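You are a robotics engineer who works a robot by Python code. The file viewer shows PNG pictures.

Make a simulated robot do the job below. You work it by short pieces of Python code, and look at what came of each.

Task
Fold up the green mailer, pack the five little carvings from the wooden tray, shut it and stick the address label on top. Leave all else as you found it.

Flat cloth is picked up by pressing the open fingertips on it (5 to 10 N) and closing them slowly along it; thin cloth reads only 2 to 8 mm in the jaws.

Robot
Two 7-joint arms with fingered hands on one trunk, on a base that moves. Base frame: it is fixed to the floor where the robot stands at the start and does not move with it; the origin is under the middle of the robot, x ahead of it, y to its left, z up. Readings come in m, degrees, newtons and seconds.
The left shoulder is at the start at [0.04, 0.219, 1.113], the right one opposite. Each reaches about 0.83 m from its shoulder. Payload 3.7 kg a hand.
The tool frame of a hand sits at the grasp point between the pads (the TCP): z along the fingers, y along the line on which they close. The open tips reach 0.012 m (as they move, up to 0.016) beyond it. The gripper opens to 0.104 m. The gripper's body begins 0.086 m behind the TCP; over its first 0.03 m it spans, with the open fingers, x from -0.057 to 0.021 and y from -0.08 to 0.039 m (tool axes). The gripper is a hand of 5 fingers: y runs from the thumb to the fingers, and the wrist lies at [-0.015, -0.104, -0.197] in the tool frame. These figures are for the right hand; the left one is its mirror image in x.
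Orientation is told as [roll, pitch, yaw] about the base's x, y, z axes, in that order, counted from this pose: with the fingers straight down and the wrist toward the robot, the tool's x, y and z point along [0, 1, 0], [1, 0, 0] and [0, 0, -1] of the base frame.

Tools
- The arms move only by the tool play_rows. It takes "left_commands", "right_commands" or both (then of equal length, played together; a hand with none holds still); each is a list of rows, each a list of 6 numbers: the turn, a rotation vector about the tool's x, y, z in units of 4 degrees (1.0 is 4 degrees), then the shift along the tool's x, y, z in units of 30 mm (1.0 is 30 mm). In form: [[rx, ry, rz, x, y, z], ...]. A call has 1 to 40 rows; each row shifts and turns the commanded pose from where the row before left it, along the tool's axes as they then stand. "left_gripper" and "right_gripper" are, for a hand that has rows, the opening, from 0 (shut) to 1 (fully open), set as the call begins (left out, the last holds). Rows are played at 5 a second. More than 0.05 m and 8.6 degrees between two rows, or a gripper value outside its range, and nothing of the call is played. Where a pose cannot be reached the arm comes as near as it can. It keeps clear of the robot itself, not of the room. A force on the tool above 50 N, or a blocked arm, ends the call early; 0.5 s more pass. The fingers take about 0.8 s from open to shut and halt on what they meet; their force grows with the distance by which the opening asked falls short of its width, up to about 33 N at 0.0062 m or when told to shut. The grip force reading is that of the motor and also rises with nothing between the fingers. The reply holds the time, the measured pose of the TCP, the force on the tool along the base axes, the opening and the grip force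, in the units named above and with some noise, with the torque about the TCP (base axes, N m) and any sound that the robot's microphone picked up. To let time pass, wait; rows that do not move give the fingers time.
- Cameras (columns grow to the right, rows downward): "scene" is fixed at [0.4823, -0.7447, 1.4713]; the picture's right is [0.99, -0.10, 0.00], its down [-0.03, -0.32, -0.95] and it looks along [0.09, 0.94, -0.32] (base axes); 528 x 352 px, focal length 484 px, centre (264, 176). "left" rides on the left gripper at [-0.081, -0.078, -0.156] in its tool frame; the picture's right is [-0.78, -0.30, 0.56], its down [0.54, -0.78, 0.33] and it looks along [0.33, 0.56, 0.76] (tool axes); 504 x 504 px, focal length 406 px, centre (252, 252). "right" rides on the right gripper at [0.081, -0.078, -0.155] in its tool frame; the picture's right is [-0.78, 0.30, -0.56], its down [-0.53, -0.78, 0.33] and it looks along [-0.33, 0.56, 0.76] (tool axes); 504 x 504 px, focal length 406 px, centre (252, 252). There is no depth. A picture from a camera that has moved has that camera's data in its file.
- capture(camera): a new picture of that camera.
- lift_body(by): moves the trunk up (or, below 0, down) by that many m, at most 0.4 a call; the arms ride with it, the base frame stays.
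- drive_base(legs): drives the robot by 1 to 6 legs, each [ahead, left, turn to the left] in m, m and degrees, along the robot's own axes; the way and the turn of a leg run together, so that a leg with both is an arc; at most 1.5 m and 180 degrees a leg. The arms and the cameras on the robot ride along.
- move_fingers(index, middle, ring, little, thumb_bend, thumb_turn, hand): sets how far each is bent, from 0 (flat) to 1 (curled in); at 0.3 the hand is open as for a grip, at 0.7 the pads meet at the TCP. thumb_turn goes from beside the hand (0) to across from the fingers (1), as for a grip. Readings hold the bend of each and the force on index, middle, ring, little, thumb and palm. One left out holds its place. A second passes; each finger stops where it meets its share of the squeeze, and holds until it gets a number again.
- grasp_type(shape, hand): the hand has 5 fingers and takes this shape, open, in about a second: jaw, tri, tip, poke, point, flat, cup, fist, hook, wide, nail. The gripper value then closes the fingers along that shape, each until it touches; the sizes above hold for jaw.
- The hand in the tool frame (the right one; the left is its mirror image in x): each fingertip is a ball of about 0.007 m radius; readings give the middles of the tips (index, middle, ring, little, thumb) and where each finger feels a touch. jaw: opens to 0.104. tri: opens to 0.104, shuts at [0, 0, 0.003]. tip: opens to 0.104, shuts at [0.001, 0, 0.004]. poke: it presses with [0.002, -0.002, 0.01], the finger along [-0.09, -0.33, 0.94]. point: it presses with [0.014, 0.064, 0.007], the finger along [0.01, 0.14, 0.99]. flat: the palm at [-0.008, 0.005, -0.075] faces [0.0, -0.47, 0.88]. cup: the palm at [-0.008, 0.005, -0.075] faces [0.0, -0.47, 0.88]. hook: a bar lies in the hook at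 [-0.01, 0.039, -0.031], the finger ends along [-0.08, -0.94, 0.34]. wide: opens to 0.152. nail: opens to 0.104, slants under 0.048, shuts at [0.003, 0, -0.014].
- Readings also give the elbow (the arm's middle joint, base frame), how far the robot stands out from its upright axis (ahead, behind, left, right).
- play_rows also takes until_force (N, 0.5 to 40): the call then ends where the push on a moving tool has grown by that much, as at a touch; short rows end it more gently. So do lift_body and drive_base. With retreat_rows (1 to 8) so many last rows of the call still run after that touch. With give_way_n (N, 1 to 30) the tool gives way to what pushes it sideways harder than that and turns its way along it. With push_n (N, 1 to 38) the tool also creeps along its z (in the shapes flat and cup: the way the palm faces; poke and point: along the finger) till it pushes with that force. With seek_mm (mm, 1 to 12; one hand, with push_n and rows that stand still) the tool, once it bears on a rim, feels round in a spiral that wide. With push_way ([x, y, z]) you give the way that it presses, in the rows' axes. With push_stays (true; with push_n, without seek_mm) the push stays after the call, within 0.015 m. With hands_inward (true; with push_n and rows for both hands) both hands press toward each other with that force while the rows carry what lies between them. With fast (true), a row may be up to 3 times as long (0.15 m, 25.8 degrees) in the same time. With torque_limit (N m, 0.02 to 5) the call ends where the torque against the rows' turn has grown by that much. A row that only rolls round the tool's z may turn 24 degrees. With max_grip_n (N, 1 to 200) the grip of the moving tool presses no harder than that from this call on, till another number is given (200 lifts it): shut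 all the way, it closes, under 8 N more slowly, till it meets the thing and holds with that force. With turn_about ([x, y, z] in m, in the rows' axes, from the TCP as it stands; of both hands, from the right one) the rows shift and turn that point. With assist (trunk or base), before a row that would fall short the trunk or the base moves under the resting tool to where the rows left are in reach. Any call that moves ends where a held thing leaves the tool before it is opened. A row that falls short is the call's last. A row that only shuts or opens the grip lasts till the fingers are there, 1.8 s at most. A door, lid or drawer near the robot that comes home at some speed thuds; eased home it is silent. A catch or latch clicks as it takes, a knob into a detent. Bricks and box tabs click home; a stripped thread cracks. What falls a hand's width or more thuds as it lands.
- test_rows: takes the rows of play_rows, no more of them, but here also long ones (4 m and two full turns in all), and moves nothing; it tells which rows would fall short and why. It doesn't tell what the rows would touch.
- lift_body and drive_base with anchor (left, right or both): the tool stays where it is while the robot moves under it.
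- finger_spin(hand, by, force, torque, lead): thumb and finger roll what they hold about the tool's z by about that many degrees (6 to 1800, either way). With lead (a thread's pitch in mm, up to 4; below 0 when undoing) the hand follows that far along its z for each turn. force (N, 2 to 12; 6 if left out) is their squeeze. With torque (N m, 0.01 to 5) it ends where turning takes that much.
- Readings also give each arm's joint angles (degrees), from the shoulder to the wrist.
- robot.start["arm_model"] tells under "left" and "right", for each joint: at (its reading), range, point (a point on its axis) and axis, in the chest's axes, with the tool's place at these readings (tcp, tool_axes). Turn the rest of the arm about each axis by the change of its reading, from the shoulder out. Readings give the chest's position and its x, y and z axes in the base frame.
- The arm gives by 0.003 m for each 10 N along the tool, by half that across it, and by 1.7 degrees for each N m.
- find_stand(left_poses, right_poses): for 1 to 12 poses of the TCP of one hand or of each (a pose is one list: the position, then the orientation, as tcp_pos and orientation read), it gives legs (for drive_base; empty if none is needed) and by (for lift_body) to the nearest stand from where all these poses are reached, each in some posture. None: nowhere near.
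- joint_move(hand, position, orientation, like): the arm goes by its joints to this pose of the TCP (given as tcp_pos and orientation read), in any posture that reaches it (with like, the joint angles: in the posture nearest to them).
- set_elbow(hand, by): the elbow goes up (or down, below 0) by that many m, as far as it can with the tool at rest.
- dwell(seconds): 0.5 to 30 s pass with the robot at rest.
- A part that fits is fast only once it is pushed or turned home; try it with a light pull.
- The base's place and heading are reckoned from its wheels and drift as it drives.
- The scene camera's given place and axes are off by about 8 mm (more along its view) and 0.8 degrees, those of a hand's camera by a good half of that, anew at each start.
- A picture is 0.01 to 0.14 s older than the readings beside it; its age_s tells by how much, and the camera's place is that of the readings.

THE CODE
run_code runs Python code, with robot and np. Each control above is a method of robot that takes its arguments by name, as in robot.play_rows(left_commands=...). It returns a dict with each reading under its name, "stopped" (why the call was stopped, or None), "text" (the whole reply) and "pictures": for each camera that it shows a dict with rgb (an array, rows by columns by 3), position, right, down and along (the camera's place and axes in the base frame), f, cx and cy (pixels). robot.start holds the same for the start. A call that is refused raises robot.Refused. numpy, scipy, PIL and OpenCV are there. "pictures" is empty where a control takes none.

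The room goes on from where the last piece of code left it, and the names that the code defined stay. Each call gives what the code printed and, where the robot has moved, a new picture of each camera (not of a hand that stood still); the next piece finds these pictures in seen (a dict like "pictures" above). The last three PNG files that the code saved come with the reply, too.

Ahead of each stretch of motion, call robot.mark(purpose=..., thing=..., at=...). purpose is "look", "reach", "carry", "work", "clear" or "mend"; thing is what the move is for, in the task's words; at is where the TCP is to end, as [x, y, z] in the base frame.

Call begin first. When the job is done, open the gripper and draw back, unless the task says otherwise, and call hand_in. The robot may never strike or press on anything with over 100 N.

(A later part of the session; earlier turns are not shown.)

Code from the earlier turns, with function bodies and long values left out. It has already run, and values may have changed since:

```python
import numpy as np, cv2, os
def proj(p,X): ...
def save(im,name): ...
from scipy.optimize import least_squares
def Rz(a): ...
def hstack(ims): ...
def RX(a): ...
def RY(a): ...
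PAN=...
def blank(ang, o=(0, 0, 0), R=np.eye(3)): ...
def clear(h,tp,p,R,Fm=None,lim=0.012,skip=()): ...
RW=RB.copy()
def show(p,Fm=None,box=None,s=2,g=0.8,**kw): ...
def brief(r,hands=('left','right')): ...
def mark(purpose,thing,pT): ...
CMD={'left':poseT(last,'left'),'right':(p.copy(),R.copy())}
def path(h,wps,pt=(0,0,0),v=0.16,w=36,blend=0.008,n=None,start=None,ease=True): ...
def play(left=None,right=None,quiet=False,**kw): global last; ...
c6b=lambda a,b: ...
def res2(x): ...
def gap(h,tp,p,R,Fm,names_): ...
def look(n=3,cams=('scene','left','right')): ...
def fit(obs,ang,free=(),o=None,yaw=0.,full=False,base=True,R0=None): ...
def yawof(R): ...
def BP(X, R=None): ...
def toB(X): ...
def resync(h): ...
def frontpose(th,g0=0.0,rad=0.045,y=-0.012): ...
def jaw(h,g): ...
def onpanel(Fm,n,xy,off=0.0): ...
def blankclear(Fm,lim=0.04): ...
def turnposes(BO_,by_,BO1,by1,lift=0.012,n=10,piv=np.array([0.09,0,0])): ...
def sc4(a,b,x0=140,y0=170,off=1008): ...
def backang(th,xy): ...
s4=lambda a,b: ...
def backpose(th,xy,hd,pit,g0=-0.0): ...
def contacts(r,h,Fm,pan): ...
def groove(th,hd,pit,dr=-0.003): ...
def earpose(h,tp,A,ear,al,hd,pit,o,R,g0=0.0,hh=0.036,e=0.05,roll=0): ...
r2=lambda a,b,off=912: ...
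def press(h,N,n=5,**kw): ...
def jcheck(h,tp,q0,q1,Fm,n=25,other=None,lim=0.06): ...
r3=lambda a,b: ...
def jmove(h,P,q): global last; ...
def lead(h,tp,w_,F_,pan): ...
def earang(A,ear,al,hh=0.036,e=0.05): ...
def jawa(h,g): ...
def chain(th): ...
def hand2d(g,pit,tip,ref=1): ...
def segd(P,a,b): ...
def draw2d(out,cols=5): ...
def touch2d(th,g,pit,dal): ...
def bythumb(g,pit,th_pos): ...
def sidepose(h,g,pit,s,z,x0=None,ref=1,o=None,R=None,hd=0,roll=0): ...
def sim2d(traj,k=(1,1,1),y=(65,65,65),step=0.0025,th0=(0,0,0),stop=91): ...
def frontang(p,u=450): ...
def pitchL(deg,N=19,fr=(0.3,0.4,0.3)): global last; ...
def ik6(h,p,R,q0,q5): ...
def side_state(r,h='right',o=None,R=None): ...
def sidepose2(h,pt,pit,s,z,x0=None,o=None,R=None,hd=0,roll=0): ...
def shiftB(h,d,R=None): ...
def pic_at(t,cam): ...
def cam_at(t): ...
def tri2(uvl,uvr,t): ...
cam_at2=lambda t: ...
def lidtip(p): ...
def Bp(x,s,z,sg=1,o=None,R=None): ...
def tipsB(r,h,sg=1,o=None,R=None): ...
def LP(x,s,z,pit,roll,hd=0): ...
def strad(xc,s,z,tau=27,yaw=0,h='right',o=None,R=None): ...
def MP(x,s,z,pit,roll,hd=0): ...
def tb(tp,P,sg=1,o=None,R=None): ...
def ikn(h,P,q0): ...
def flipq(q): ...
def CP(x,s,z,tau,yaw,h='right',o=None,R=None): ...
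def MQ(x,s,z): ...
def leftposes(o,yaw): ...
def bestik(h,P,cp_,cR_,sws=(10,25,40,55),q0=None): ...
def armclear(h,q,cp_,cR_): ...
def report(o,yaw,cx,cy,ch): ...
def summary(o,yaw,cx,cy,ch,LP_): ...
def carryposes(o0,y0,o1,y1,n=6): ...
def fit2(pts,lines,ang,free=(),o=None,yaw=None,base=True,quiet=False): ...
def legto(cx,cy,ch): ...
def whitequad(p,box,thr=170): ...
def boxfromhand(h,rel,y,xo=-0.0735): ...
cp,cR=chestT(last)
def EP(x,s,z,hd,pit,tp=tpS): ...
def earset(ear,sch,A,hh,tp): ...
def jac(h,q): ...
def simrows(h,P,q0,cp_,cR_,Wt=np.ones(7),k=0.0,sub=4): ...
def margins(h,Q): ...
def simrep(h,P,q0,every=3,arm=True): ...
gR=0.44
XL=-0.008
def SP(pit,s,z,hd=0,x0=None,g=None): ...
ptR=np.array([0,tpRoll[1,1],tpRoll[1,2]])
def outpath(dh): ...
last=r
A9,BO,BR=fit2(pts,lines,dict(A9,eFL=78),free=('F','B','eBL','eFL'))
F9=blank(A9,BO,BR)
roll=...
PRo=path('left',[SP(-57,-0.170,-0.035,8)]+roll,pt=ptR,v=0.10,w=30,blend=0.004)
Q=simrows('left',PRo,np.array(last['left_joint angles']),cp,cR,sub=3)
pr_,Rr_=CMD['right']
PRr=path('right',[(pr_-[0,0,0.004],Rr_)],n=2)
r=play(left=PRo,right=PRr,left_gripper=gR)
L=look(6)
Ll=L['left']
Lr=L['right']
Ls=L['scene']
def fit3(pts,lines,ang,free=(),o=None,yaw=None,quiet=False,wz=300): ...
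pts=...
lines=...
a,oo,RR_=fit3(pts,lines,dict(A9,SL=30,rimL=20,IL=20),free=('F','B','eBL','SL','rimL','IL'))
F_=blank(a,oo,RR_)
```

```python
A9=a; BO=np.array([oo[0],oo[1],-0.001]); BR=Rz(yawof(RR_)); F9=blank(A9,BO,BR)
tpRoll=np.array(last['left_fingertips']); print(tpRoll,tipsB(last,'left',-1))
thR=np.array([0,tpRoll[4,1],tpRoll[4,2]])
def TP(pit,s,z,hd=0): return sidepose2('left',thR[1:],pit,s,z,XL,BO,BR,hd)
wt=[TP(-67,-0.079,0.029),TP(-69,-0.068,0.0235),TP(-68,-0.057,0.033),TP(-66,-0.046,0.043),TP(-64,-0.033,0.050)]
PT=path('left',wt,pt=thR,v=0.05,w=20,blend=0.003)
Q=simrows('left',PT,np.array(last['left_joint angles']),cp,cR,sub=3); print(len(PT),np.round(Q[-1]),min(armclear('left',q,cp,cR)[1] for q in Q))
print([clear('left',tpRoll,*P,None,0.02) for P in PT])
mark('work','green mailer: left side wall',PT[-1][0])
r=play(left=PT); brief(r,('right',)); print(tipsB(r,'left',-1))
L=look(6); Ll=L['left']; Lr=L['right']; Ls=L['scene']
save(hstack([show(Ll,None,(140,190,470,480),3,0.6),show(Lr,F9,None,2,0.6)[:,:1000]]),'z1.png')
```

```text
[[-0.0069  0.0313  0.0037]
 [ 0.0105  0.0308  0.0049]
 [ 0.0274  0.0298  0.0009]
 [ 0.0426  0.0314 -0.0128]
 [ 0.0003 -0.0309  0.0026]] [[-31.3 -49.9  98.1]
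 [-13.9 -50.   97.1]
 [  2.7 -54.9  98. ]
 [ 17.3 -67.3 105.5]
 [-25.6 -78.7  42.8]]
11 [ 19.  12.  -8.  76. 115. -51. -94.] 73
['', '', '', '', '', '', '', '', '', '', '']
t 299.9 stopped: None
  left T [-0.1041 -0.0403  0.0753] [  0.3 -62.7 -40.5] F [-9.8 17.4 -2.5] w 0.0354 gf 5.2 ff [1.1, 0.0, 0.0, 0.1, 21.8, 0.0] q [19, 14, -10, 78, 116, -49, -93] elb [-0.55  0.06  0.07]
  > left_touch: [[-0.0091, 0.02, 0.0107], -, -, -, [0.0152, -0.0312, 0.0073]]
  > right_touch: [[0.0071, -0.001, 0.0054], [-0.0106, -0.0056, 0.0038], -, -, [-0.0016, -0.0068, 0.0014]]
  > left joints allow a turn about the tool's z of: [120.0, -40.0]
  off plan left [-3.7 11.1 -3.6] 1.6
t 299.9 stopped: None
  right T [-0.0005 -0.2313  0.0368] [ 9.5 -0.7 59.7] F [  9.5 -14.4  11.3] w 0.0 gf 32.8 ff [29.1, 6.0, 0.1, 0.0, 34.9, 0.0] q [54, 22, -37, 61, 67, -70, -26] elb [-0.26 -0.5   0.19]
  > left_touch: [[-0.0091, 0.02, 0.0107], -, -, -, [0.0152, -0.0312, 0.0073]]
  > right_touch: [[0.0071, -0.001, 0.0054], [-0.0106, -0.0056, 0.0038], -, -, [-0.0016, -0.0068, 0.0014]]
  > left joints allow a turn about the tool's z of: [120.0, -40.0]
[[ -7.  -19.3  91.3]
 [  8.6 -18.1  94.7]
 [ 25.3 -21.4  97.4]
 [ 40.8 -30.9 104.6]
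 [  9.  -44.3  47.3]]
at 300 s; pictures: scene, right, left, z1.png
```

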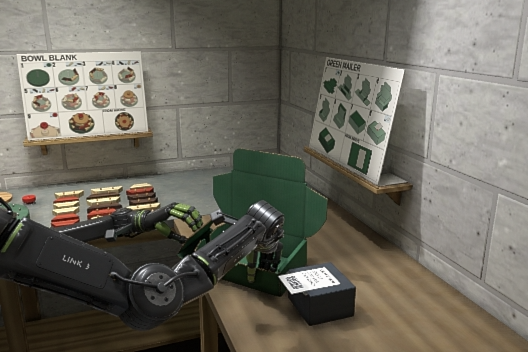

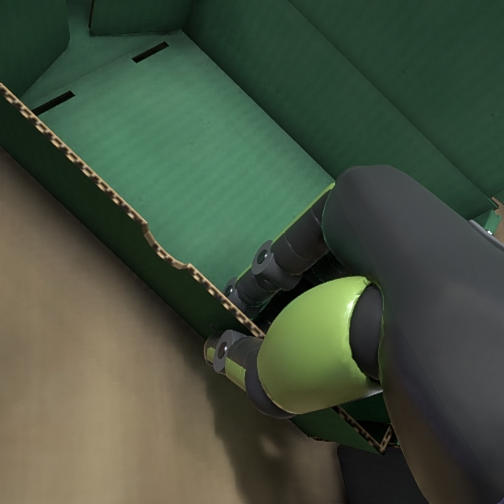

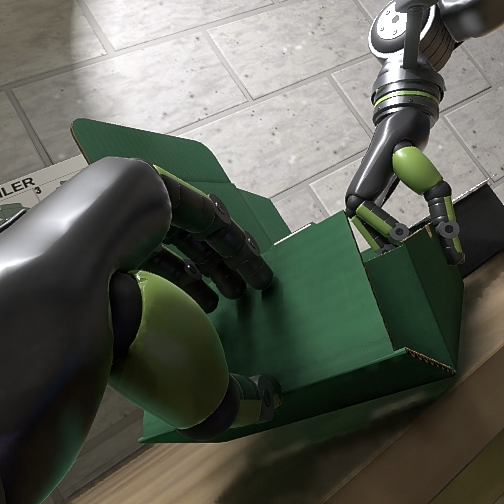

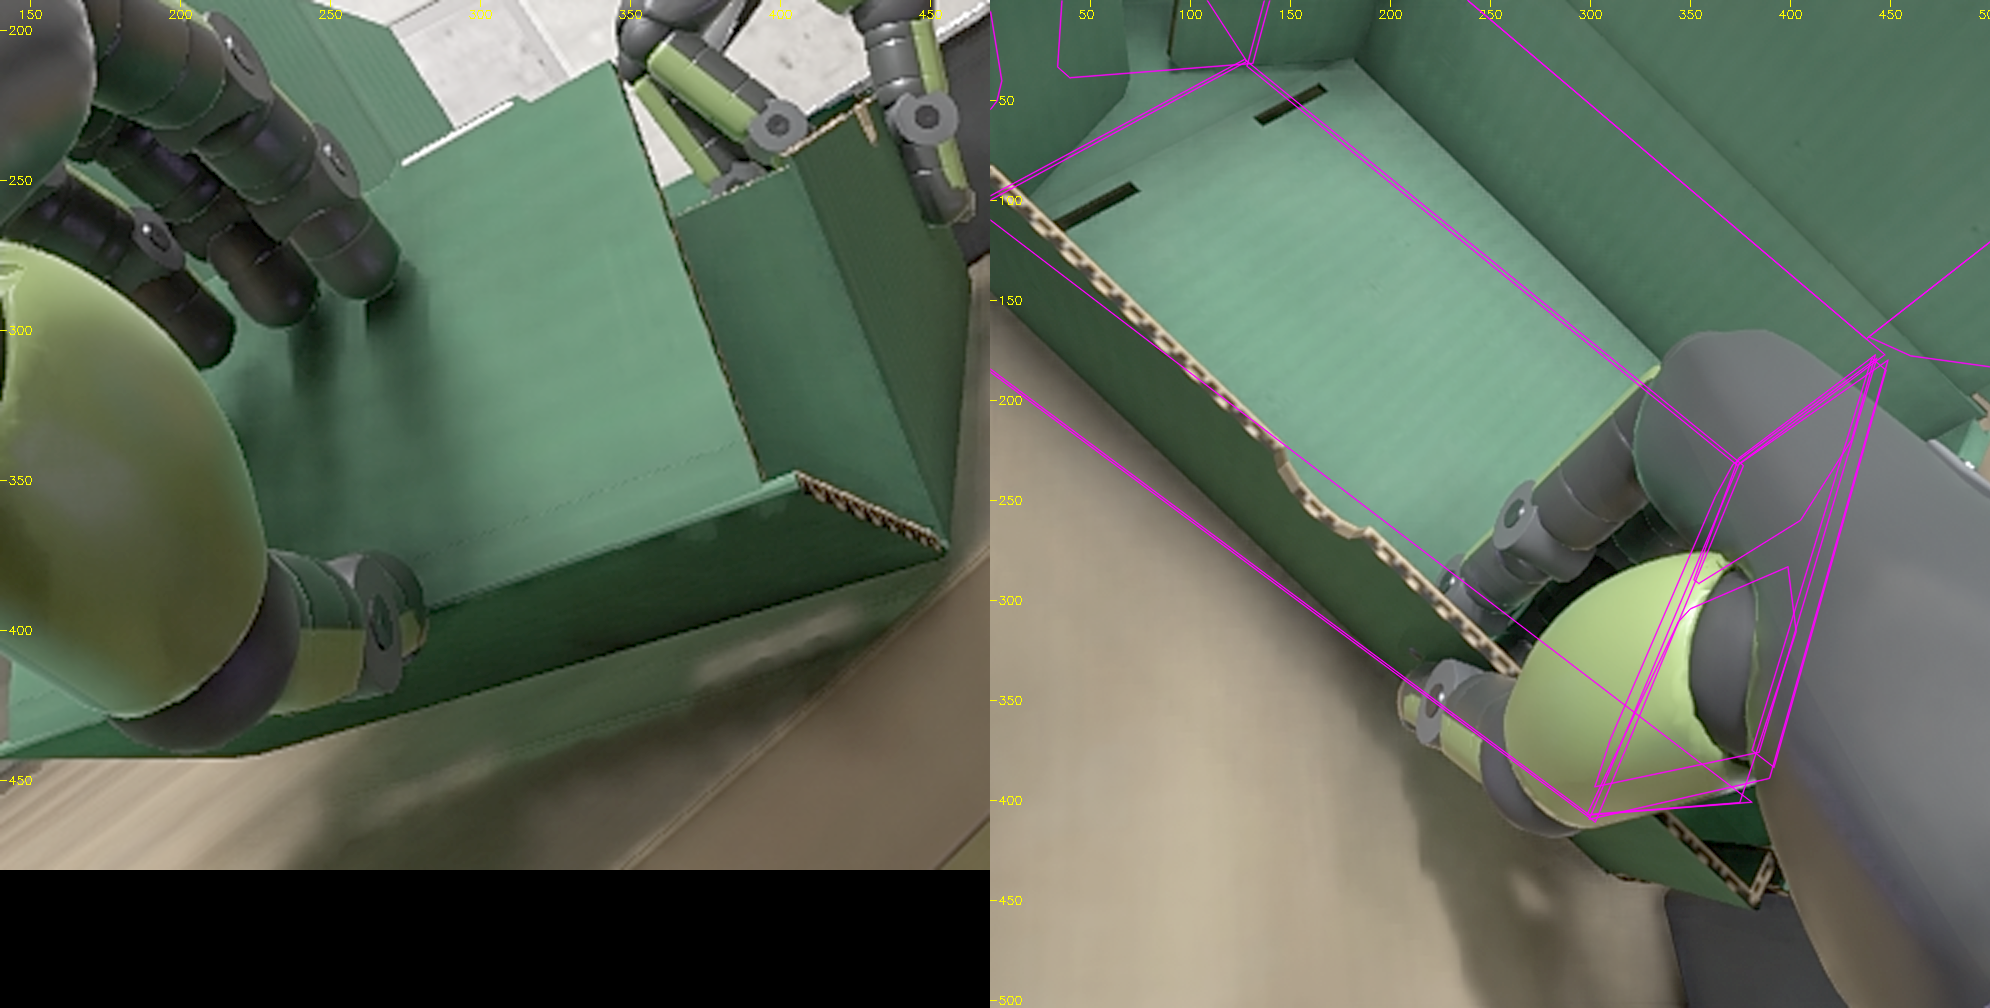

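```python
pts=[(Lr,'base',(0.04,0.1116,0.001),(150.5,52)),(Lr,'base',(0.076,0.115,0.001),(182,29.5)),(Lr,'eBL',(0.078,0.182,0.001),(95,34)),(Lr,'F',(-0.144,0.0135,0),(144,225)),(Lr,'SR',(-0.076,-0.117,-0.001),(308,436)),(Lr,'F',(-0.144,-0.1155,0),(383,453)),(Lr,'B',(0.145,-0.1075,0.001),(494,198)),
 (Ll,'F',(-0.144,0.1155,0),(403,242)),(Ll,'SL',(-0.076,0.117,-0.001),(456,374)),(Ll,'SL',(0.076,0.117,-0.001),(222,442)),(Ll,'SL',(-0.076,0.1875,-0.001),(405.5,348)),(Ll,'SL',(0.076,0.1875,-0.001),(138,441.5)),(Ll,'IL',(-0.0692,0.26,-0.001),(344,210)),(Lr,'eFL',(-0.082,0.186,0.001),(69,40)),(Lr,'eFL',(-0.078,0.182,0.001),(67,47))]
lines=[(Lr,'F',(-0.144,-0.1),(-0.144,0.1),[(3,88),(130,213),(260,331)]),(Lr,'F',(-0.076,-0.1,-0.001),(-0.076,0.1,-0.001),[(5,150),(200,335)])]
a,oo,RR_=fit3(pts,lines,A9,free=('F','B','eBL','eFL','SL','rimL','IL'),wz=30)
F_=blank(a,oo,RR_)
save(hstack([show(Ll,F_,(140,190,470,480),3,0.6),show(Lr,F_,None,2,0.6)[:,:1000]]),'z1.png')
save(hstack([show(Ls,F_,(170,140,350,310),6,0.7),show(Lr,None,(0,0,200,120),4,0.5)]),'z2.png')
print(blankclear(F_))
for e_,xy in (('eFL',(-0.078,0.182)),('eBL',(0.078,0.182))):
    Rp,t=F_[e_]; X=t+Rp@[xy[0],xy[1],0]; print(e_,np.round((X-oo)@RR_*1000,1),np.round((X-F_['SL'][1])@F_['SL'][0]*1000,1))
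```

```text
fit o [ 0.0277 -0.1459  0.0079] yaw,pitch,roll [42.1 -6.1  1.5] {'F': 84.3, 'B': 84.0, 'eBL': 74.2, 'eFL': 74.7, 'SL': 29.7, 'rimL': 133.9, 'IL': -42.0} res [ 1.8 -2.4  2.7 -2.4  1.9 -1.3 -0.9 -2.5  1.7 -0.6  1.4  0.4 -3.9  1.   1.3 -0.1  2.3  0.6  4.2  0.6  0.7  0.6  0.5 -1.1  0.  -0.   0.7 -1.1 -0.8  1.3  0.2
 -2.1  2.3 -0.6 -0.7]
{'disp': ('eFR', 14), 'label': ('F', 19)}
eFL [-11.9 132.6   8.4] [-11.9 134.7  -0.4]
eBL [ 12.1 133.2   8.8] [ 12.1 135.4  -0.4]
at 300 s; pictures: z1.png, z2.png
```

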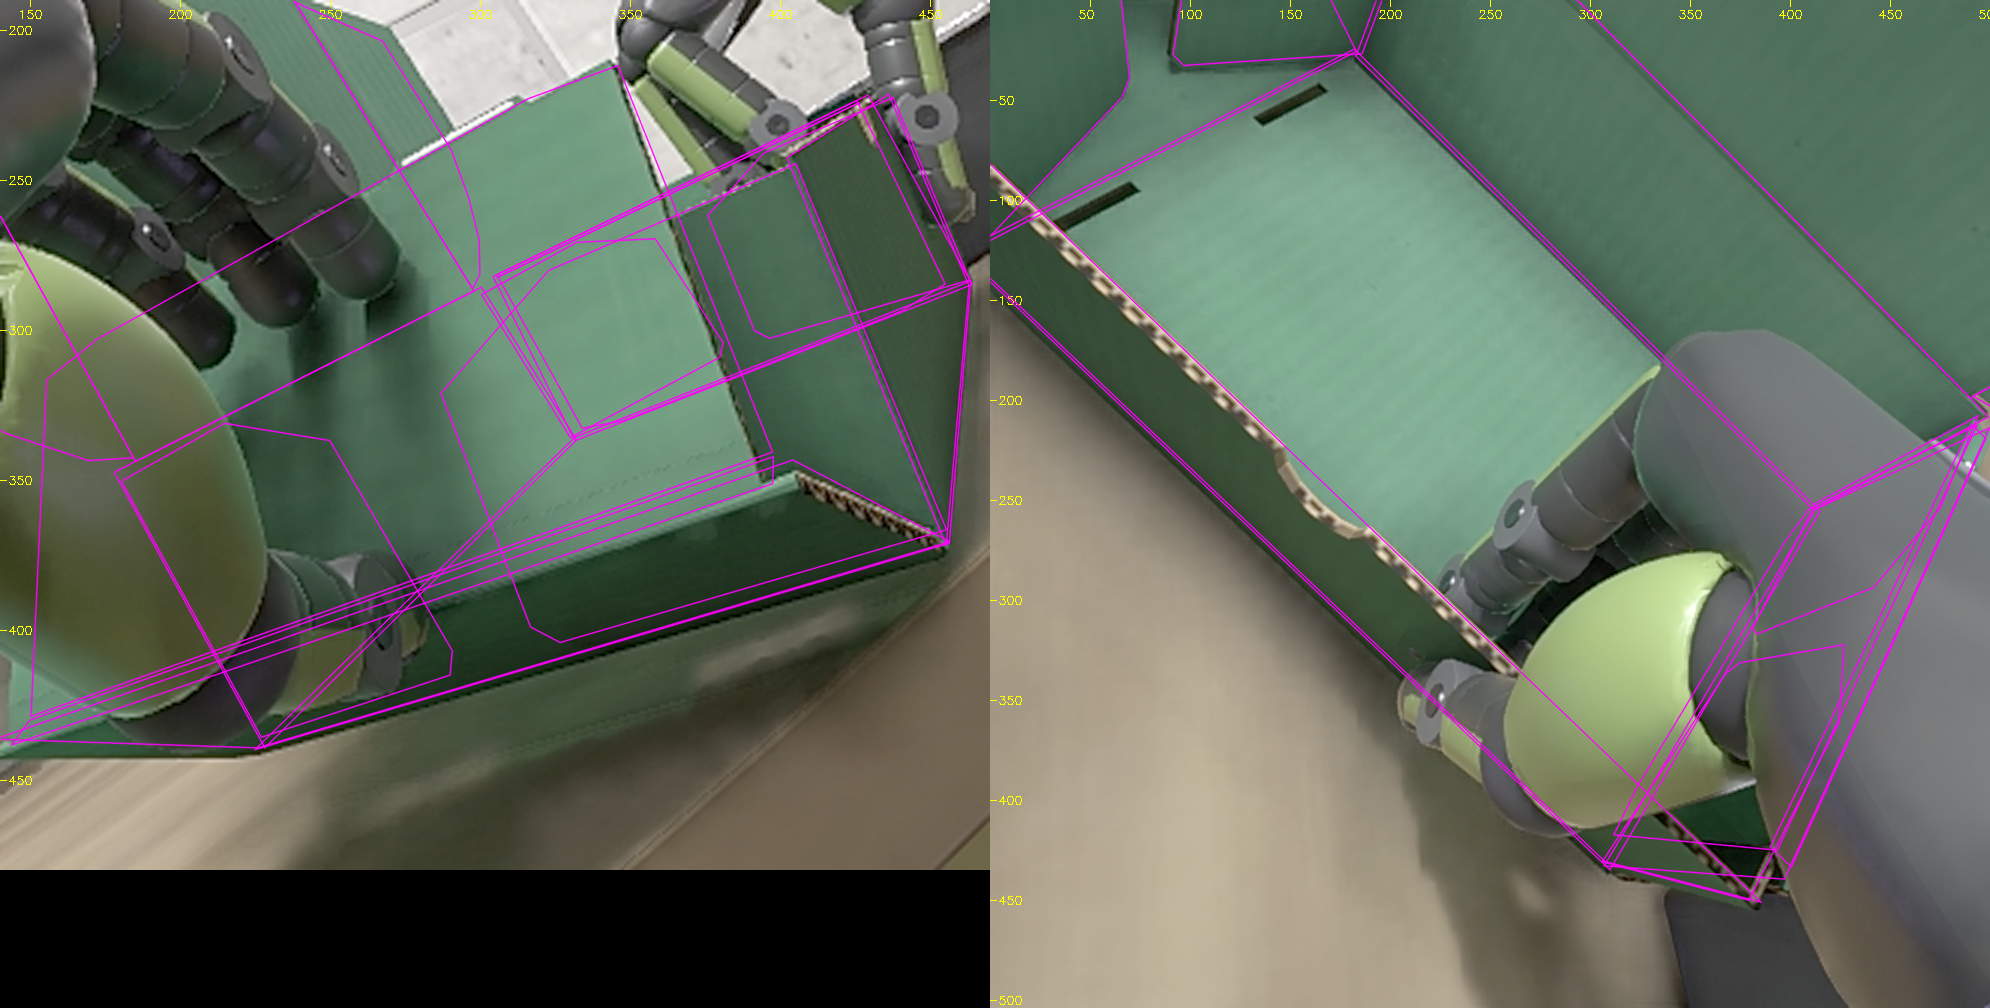

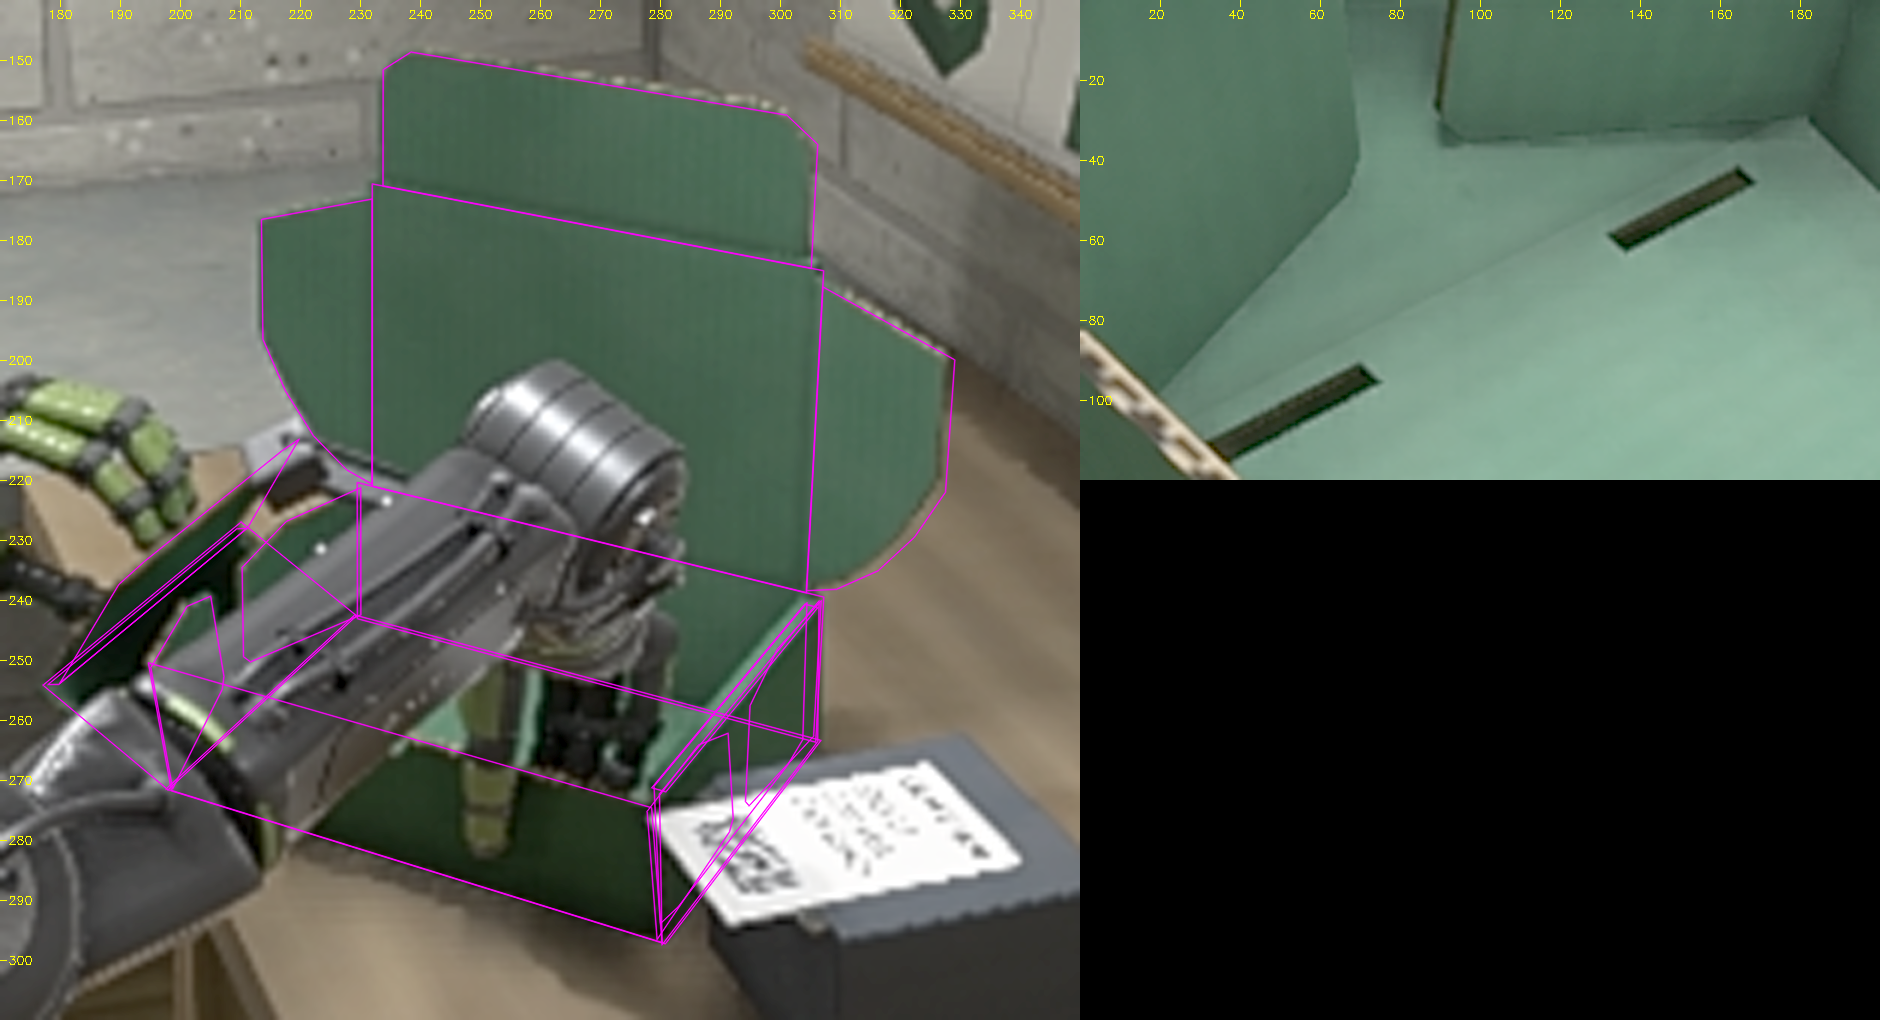

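```python
Fdir=RW.T@np.array(last['left_force']); Fdir[2]=0; Fdir/=np.linalg.norm(Fdir)
pl_,Rl_=CMD['left']; PL=path('left',[(pl_+Fdir*0.016-[0,0,0.004],Rl_)],v=0.04)
mark('mend','green mailer: left side wall',PL[-1][0])
r=play(left=PL); brief(r,('right',))
La=look(6)
for i in range(3):
    r=robot.dwell(seconds=5); last=r; print(r['time'],r['left_mean force'],r['left_finger forces'])
Lb=look(6)
save(hstack([show(La['right'],None,(0,0,200,130),5,0.5),show(Lb['right'],None,(0,0,200,130),5,0.5)]),'z2.png')
save(hstack([show(La['left'],None,(140,190,470,480),3,0.6),show(Lb['left'],None,(140,190,470,480),3,0.6)]),'z1.png')
```

```text
t 301.4 stopped: None
  left T [-0.109 -0.036  0.072] [  0.4 -63.5 -41.3] F [-1.5  5.1 -2.4] w 0.0466 gf 3.3 ff [3.6, 0.7, 0.0, 0.1, 11.2, 0.1] q [19, 14, -9, 76, 117, -51, -95] elb [-0.56  0.06  0.07]
  > left_touch: [[-0.0047, 0.0348, 0.0115], [0.0069, 0.0241, 0.0109], -, -, [0.0094, -0.0376, 0.0097]]
  > right_touch: [[0.007, -0.0008, 0.0048], [-0.011, -0.0056, 0.0026], [-0.0243, -0.0106, -0.0008], -, [-0.0003, -0.0066, 0.0026]]
  > left joints allow a turn about the tool's z of: [120.0, -40.0]
  off plan left [-0.7  1.5 -2.9] 0.6
t 301.4 stopped: None
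  right T [-0.0035 -0.2277  0.0368] [ 9.8 -0.4 60.2] F [ 4.8 -6.2 11.5] w 0.0 gf 33.4 ff [24.1, 6.7, 0.5, 0.0, 30.4, 0.0] q [54, 21, -37, 61, 66, -70, -25] elb [-0.26 -0.5   0.19]
  > left_touch: [[-0.0047, 0.0348, 0.0115], [0.0069, 0.0241, 0.0109], -, -, [0.0094, -0.0376, 0.0097]]
  > right_touch: [[0.007, -0.0008, 0.0048], [-0.011, -0.0056, 0.0026], [-0.0243, -0.0106, -0.0008], -, [-0.0003, -0.0066, 0.0026]]
  > left joints allow a turn about the tool's z of: [120.0, -40.0]
306.4 [-3.94, 4.05, -1.99] [4.7, 1.7, 0.1, 0.0, 13.0, 0.1]
311.4 [-4.18, 4.15, -2.33] [4.5, 1.5, 0.0, 0.0, 13.0, 0.1]
316.4 [-4.44, 4.12, -2.27] [4.5, 1.4, 0.1, 0.0, 13.1, 0.0]
at 316 s; pictures: scene, right, left, z2.png, z1.png
```

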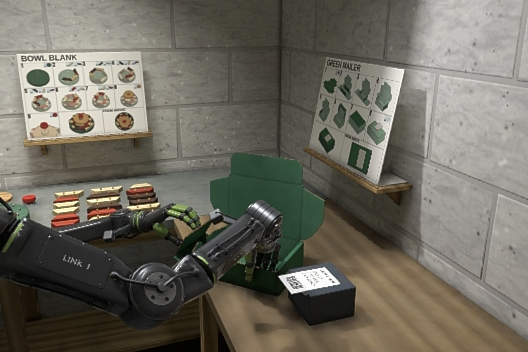

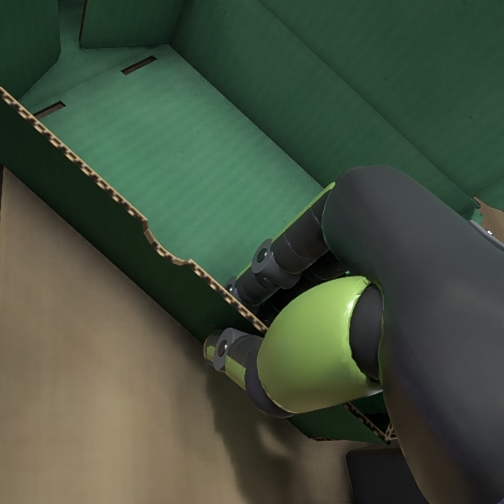

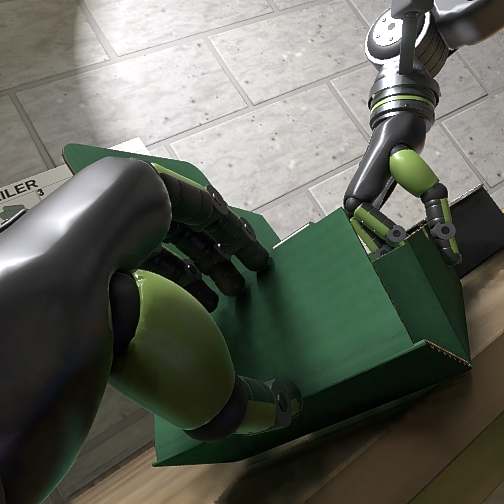

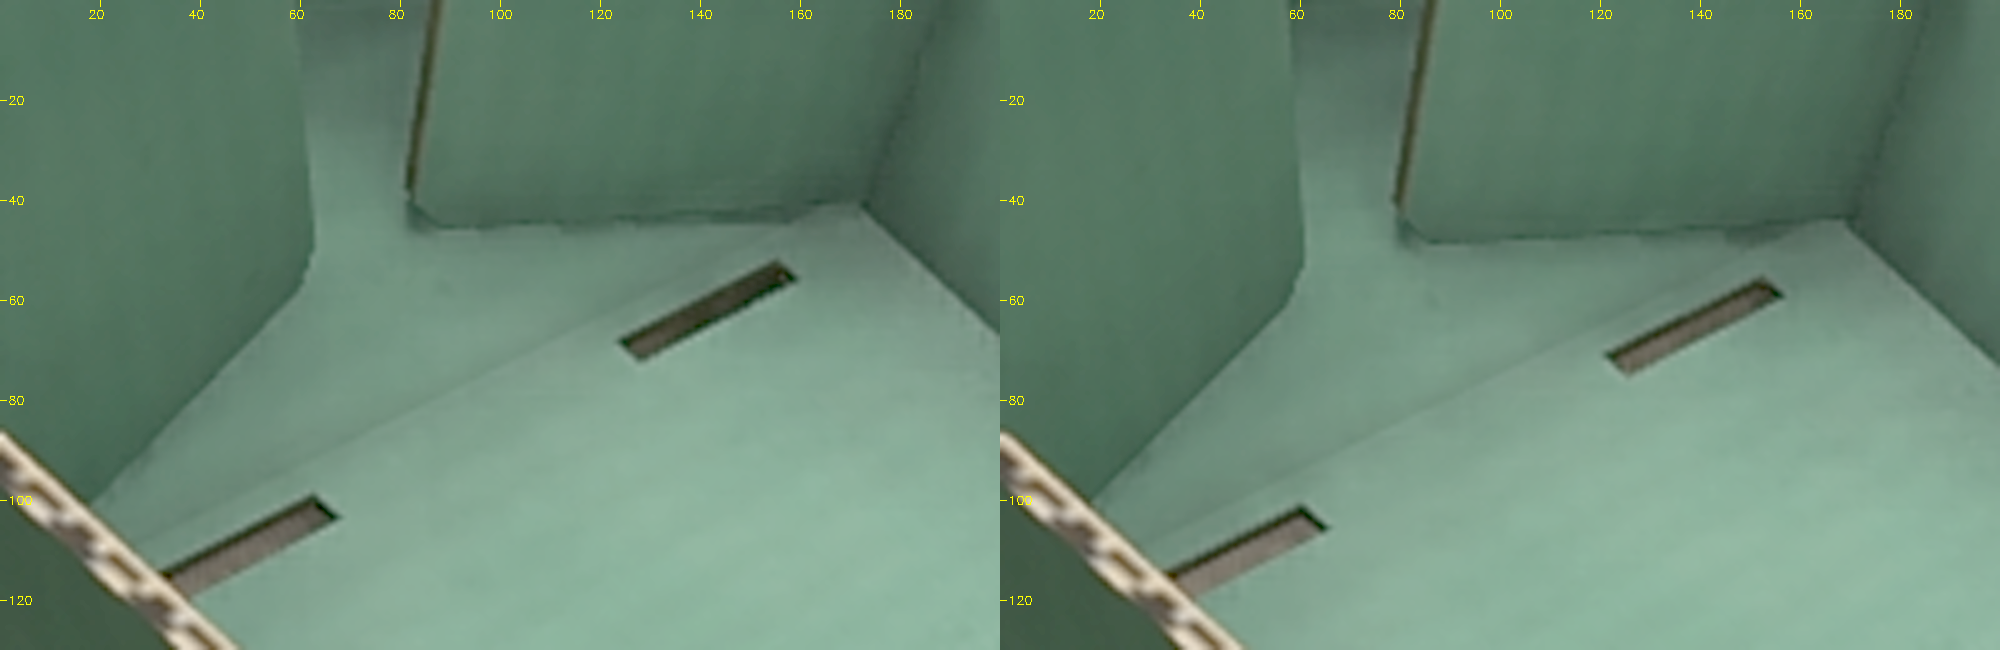

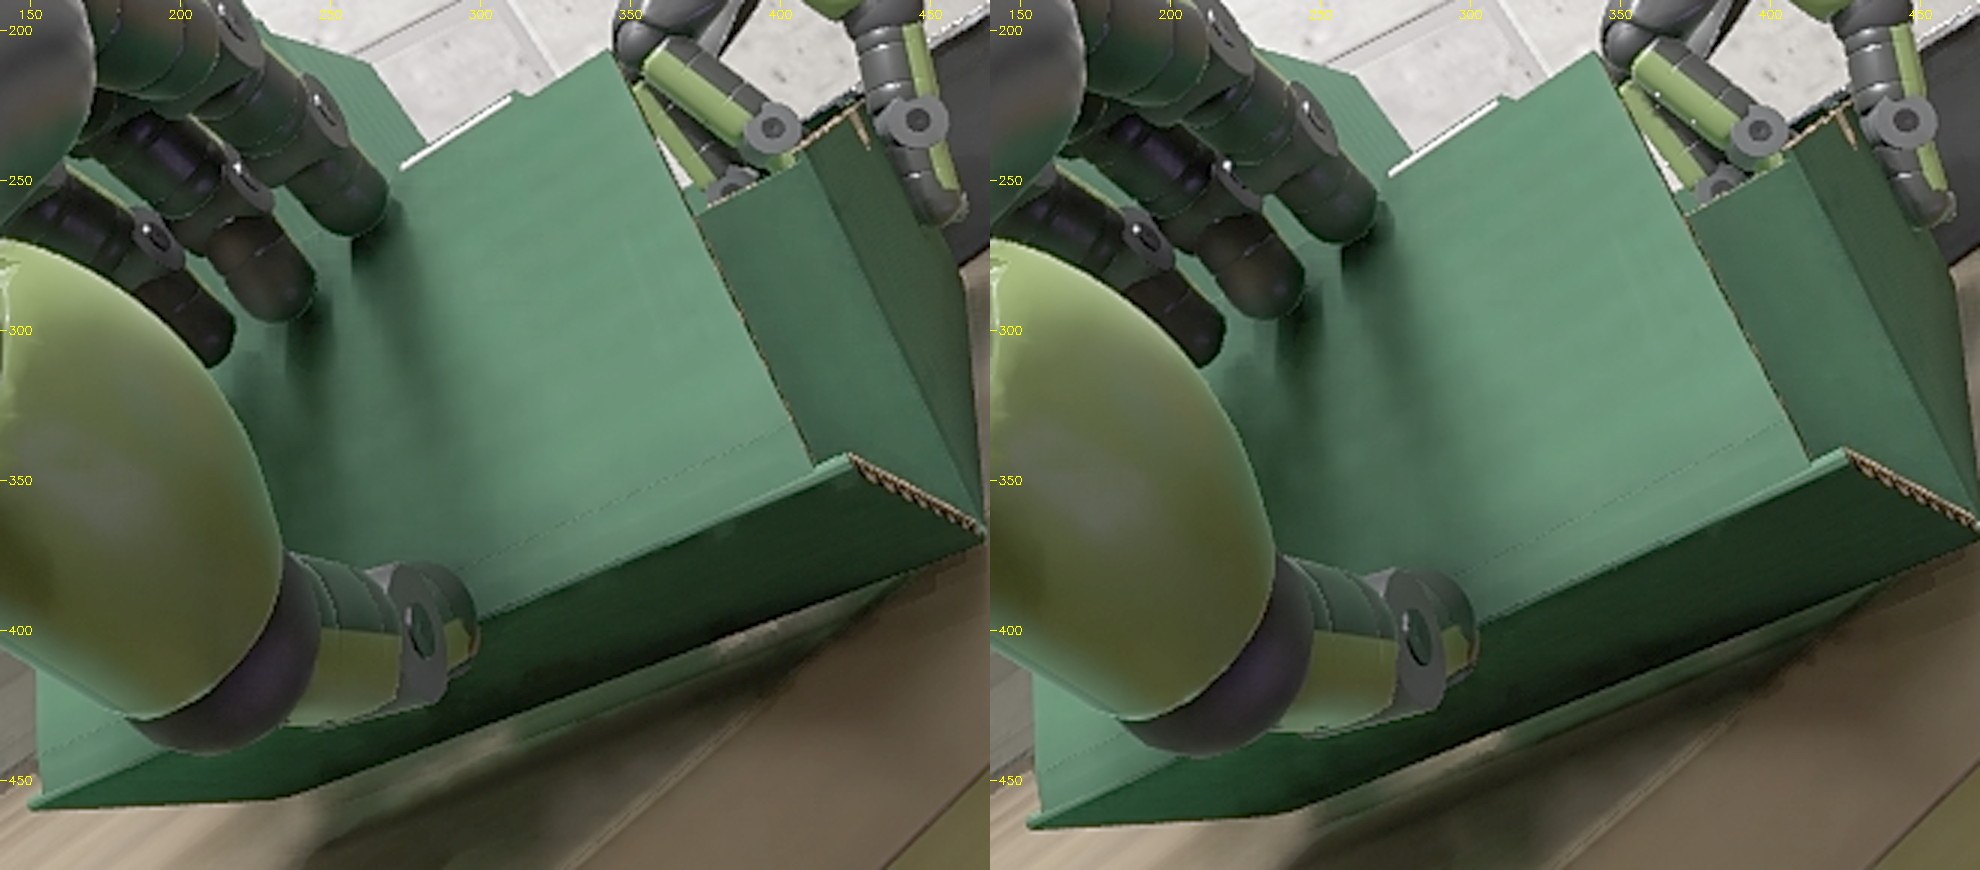

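```python
import inspect, time
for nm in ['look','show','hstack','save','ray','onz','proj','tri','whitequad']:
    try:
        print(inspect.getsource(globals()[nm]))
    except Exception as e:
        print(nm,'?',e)
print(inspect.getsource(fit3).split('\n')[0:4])
print(PAN)
print(A9)
print(BO,yawof(BR))
```

```text
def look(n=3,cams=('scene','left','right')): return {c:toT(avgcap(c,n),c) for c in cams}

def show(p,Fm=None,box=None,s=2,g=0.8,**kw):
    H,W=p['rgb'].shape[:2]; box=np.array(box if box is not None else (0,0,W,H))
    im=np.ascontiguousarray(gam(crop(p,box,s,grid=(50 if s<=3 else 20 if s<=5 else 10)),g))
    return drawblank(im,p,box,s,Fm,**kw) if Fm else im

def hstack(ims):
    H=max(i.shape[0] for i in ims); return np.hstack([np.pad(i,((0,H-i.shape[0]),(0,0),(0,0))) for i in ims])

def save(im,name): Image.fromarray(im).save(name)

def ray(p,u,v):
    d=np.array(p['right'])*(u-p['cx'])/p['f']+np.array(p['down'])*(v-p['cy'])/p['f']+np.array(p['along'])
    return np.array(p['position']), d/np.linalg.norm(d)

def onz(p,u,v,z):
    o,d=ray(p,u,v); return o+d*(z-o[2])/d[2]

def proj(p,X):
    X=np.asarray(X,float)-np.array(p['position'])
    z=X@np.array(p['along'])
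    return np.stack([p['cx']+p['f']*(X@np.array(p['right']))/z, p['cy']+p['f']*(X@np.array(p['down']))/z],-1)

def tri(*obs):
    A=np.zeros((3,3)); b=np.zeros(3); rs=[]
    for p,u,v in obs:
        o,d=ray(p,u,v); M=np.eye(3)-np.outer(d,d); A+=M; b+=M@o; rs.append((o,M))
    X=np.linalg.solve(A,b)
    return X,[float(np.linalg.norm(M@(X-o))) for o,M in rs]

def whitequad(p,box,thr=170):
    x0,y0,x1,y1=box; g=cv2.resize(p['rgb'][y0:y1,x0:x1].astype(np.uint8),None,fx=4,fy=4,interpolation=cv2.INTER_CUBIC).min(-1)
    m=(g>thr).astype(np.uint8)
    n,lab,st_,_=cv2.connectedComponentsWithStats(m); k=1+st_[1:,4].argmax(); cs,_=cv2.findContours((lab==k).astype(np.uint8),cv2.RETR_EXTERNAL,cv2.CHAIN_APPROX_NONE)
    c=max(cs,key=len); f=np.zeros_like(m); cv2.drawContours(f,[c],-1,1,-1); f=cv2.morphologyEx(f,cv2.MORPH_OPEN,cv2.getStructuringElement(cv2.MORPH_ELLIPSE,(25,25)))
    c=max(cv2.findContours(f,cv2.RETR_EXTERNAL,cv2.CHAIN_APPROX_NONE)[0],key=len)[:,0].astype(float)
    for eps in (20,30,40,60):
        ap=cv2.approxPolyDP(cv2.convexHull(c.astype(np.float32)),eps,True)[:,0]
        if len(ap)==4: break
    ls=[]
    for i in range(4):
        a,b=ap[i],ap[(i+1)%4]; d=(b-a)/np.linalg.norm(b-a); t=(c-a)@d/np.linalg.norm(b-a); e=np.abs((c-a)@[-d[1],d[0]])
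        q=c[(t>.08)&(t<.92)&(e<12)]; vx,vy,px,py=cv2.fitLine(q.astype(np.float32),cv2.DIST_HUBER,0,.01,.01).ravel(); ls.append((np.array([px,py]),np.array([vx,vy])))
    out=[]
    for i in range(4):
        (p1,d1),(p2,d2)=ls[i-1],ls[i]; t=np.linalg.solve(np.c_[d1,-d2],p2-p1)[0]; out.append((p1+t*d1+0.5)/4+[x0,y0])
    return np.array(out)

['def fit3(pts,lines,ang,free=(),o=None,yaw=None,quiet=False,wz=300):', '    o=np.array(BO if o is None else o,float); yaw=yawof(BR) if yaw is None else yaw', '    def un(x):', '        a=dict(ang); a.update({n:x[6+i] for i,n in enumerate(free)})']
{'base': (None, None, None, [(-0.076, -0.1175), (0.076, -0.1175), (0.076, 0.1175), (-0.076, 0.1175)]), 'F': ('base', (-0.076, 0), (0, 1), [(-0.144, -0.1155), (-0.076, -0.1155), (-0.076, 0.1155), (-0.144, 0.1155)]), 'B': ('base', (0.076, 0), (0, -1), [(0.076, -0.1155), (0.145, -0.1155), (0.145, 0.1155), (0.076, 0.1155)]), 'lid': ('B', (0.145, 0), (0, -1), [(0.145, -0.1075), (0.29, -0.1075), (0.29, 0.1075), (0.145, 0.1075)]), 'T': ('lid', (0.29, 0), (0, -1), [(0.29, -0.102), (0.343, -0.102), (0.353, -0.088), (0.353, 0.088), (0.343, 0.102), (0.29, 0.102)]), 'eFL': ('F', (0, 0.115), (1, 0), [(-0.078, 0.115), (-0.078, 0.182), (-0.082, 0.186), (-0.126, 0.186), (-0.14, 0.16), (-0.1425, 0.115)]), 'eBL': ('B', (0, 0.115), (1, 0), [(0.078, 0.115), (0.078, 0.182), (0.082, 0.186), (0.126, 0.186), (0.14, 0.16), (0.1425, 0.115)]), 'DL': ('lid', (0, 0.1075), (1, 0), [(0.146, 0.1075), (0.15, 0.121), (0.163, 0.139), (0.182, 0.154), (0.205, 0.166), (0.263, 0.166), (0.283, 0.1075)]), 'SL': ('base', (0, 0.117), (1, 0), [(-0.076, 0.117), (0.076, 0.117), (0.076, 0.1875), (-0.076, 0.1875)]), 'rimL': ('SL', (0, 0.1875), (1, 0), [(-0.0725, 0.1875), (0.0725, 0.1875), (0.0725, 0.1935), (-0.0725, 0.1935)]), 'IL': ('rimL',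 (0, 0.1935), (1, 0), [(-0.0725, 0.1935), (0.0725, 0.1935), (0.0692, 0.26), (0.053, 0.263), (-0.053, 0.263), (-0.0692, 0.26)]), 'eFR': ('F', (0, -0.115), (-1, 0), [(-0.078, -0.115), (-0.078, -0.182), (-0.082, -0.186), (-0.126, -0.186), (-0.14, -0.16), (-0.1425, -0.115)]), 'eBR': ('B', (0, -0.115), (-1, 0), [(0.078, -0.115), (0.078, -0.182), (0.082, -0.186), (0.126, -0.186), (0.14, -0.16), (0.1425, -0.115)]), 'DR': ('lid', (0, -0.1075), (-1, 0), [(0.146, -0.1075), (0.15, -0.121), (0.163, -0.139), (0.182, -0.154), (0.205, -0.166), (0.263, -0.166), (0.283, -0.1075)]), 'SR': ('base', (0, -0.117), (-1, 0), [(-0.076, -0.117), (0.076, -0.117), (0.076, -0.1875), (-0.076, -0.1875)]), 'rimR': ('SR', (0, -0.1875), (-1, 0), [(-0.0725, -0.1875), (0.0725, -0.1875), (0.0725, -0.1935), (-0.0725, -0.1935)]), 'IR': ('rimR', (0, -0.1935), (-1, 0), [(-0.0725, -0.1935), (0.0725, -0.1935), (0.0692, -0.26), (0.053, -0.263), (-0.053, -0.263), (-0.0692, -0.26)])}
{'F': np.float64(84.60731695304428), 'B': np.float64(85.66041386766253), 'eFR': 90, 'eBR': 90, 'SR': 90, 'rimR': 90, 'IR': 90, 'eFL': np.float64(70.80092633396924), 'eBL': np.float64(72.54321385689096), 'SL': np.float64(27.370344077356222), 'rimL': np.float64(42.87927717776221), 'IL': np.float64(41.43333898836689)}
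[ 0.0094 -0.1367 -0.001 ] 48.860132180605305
at 316 s; pictures: none, as the robot has not moved
```

```python
L=look(4)
Fm=blank(A9,BO,BR)
save(show(L['scene'],None,(130,90,400,270),4),'a.png')
save(hstack([show(L['left'],None,None,2),]),'b.png')
save(hstack([show(L['right'],None,None,2),]),'c.png')
brief(last)
```

```text
t 316.4 stopped: None
  left T [-0.1094 -0.0352  0.0728] [  0.4 -63.5 -41.3] F [-3.8  5.2 -3.1] w 0.0475 gf 8.4 ff [4.5, 1.4, 0.1, 0.0, 13.1, 0.0] q [19, 14, -9, 76, 117, -51, -95] elb [-0.56  0.07  0.07]
  right T [-0.0032 -0.2275  0.0362] [10.  -0.4 60.2] F [ 3.4 -6.8  9.7] w 0.0 gf 33.4 ff [24.4, 6.5, 0.8, 0.0, 31.6, 0.0] q [54, 21, -37, 61, 67, -70, -25] elb [-0.26 -0.49  0.19]
  > left_mean force: [-4.44, 4.12, -2.27]
  > left_touch: [[-0.0029, 0.0343, 0.0118], [0.0072, 0.025, 0.0113], -, -, [0.0094, -0.04, 0.0102]]
  > right_mean force: [5.83, -4.95, 10.21]
  > right_touch: [[0.0066, -0.0008, 0.0041], [-0.0105, -0.0069, 0.003], [-0.0244, -0.0111, -0.0012], -, [-0.0004, -0.0069, 0.0012]]
at 316 s; pictures: a.png, b.png, c.png
```

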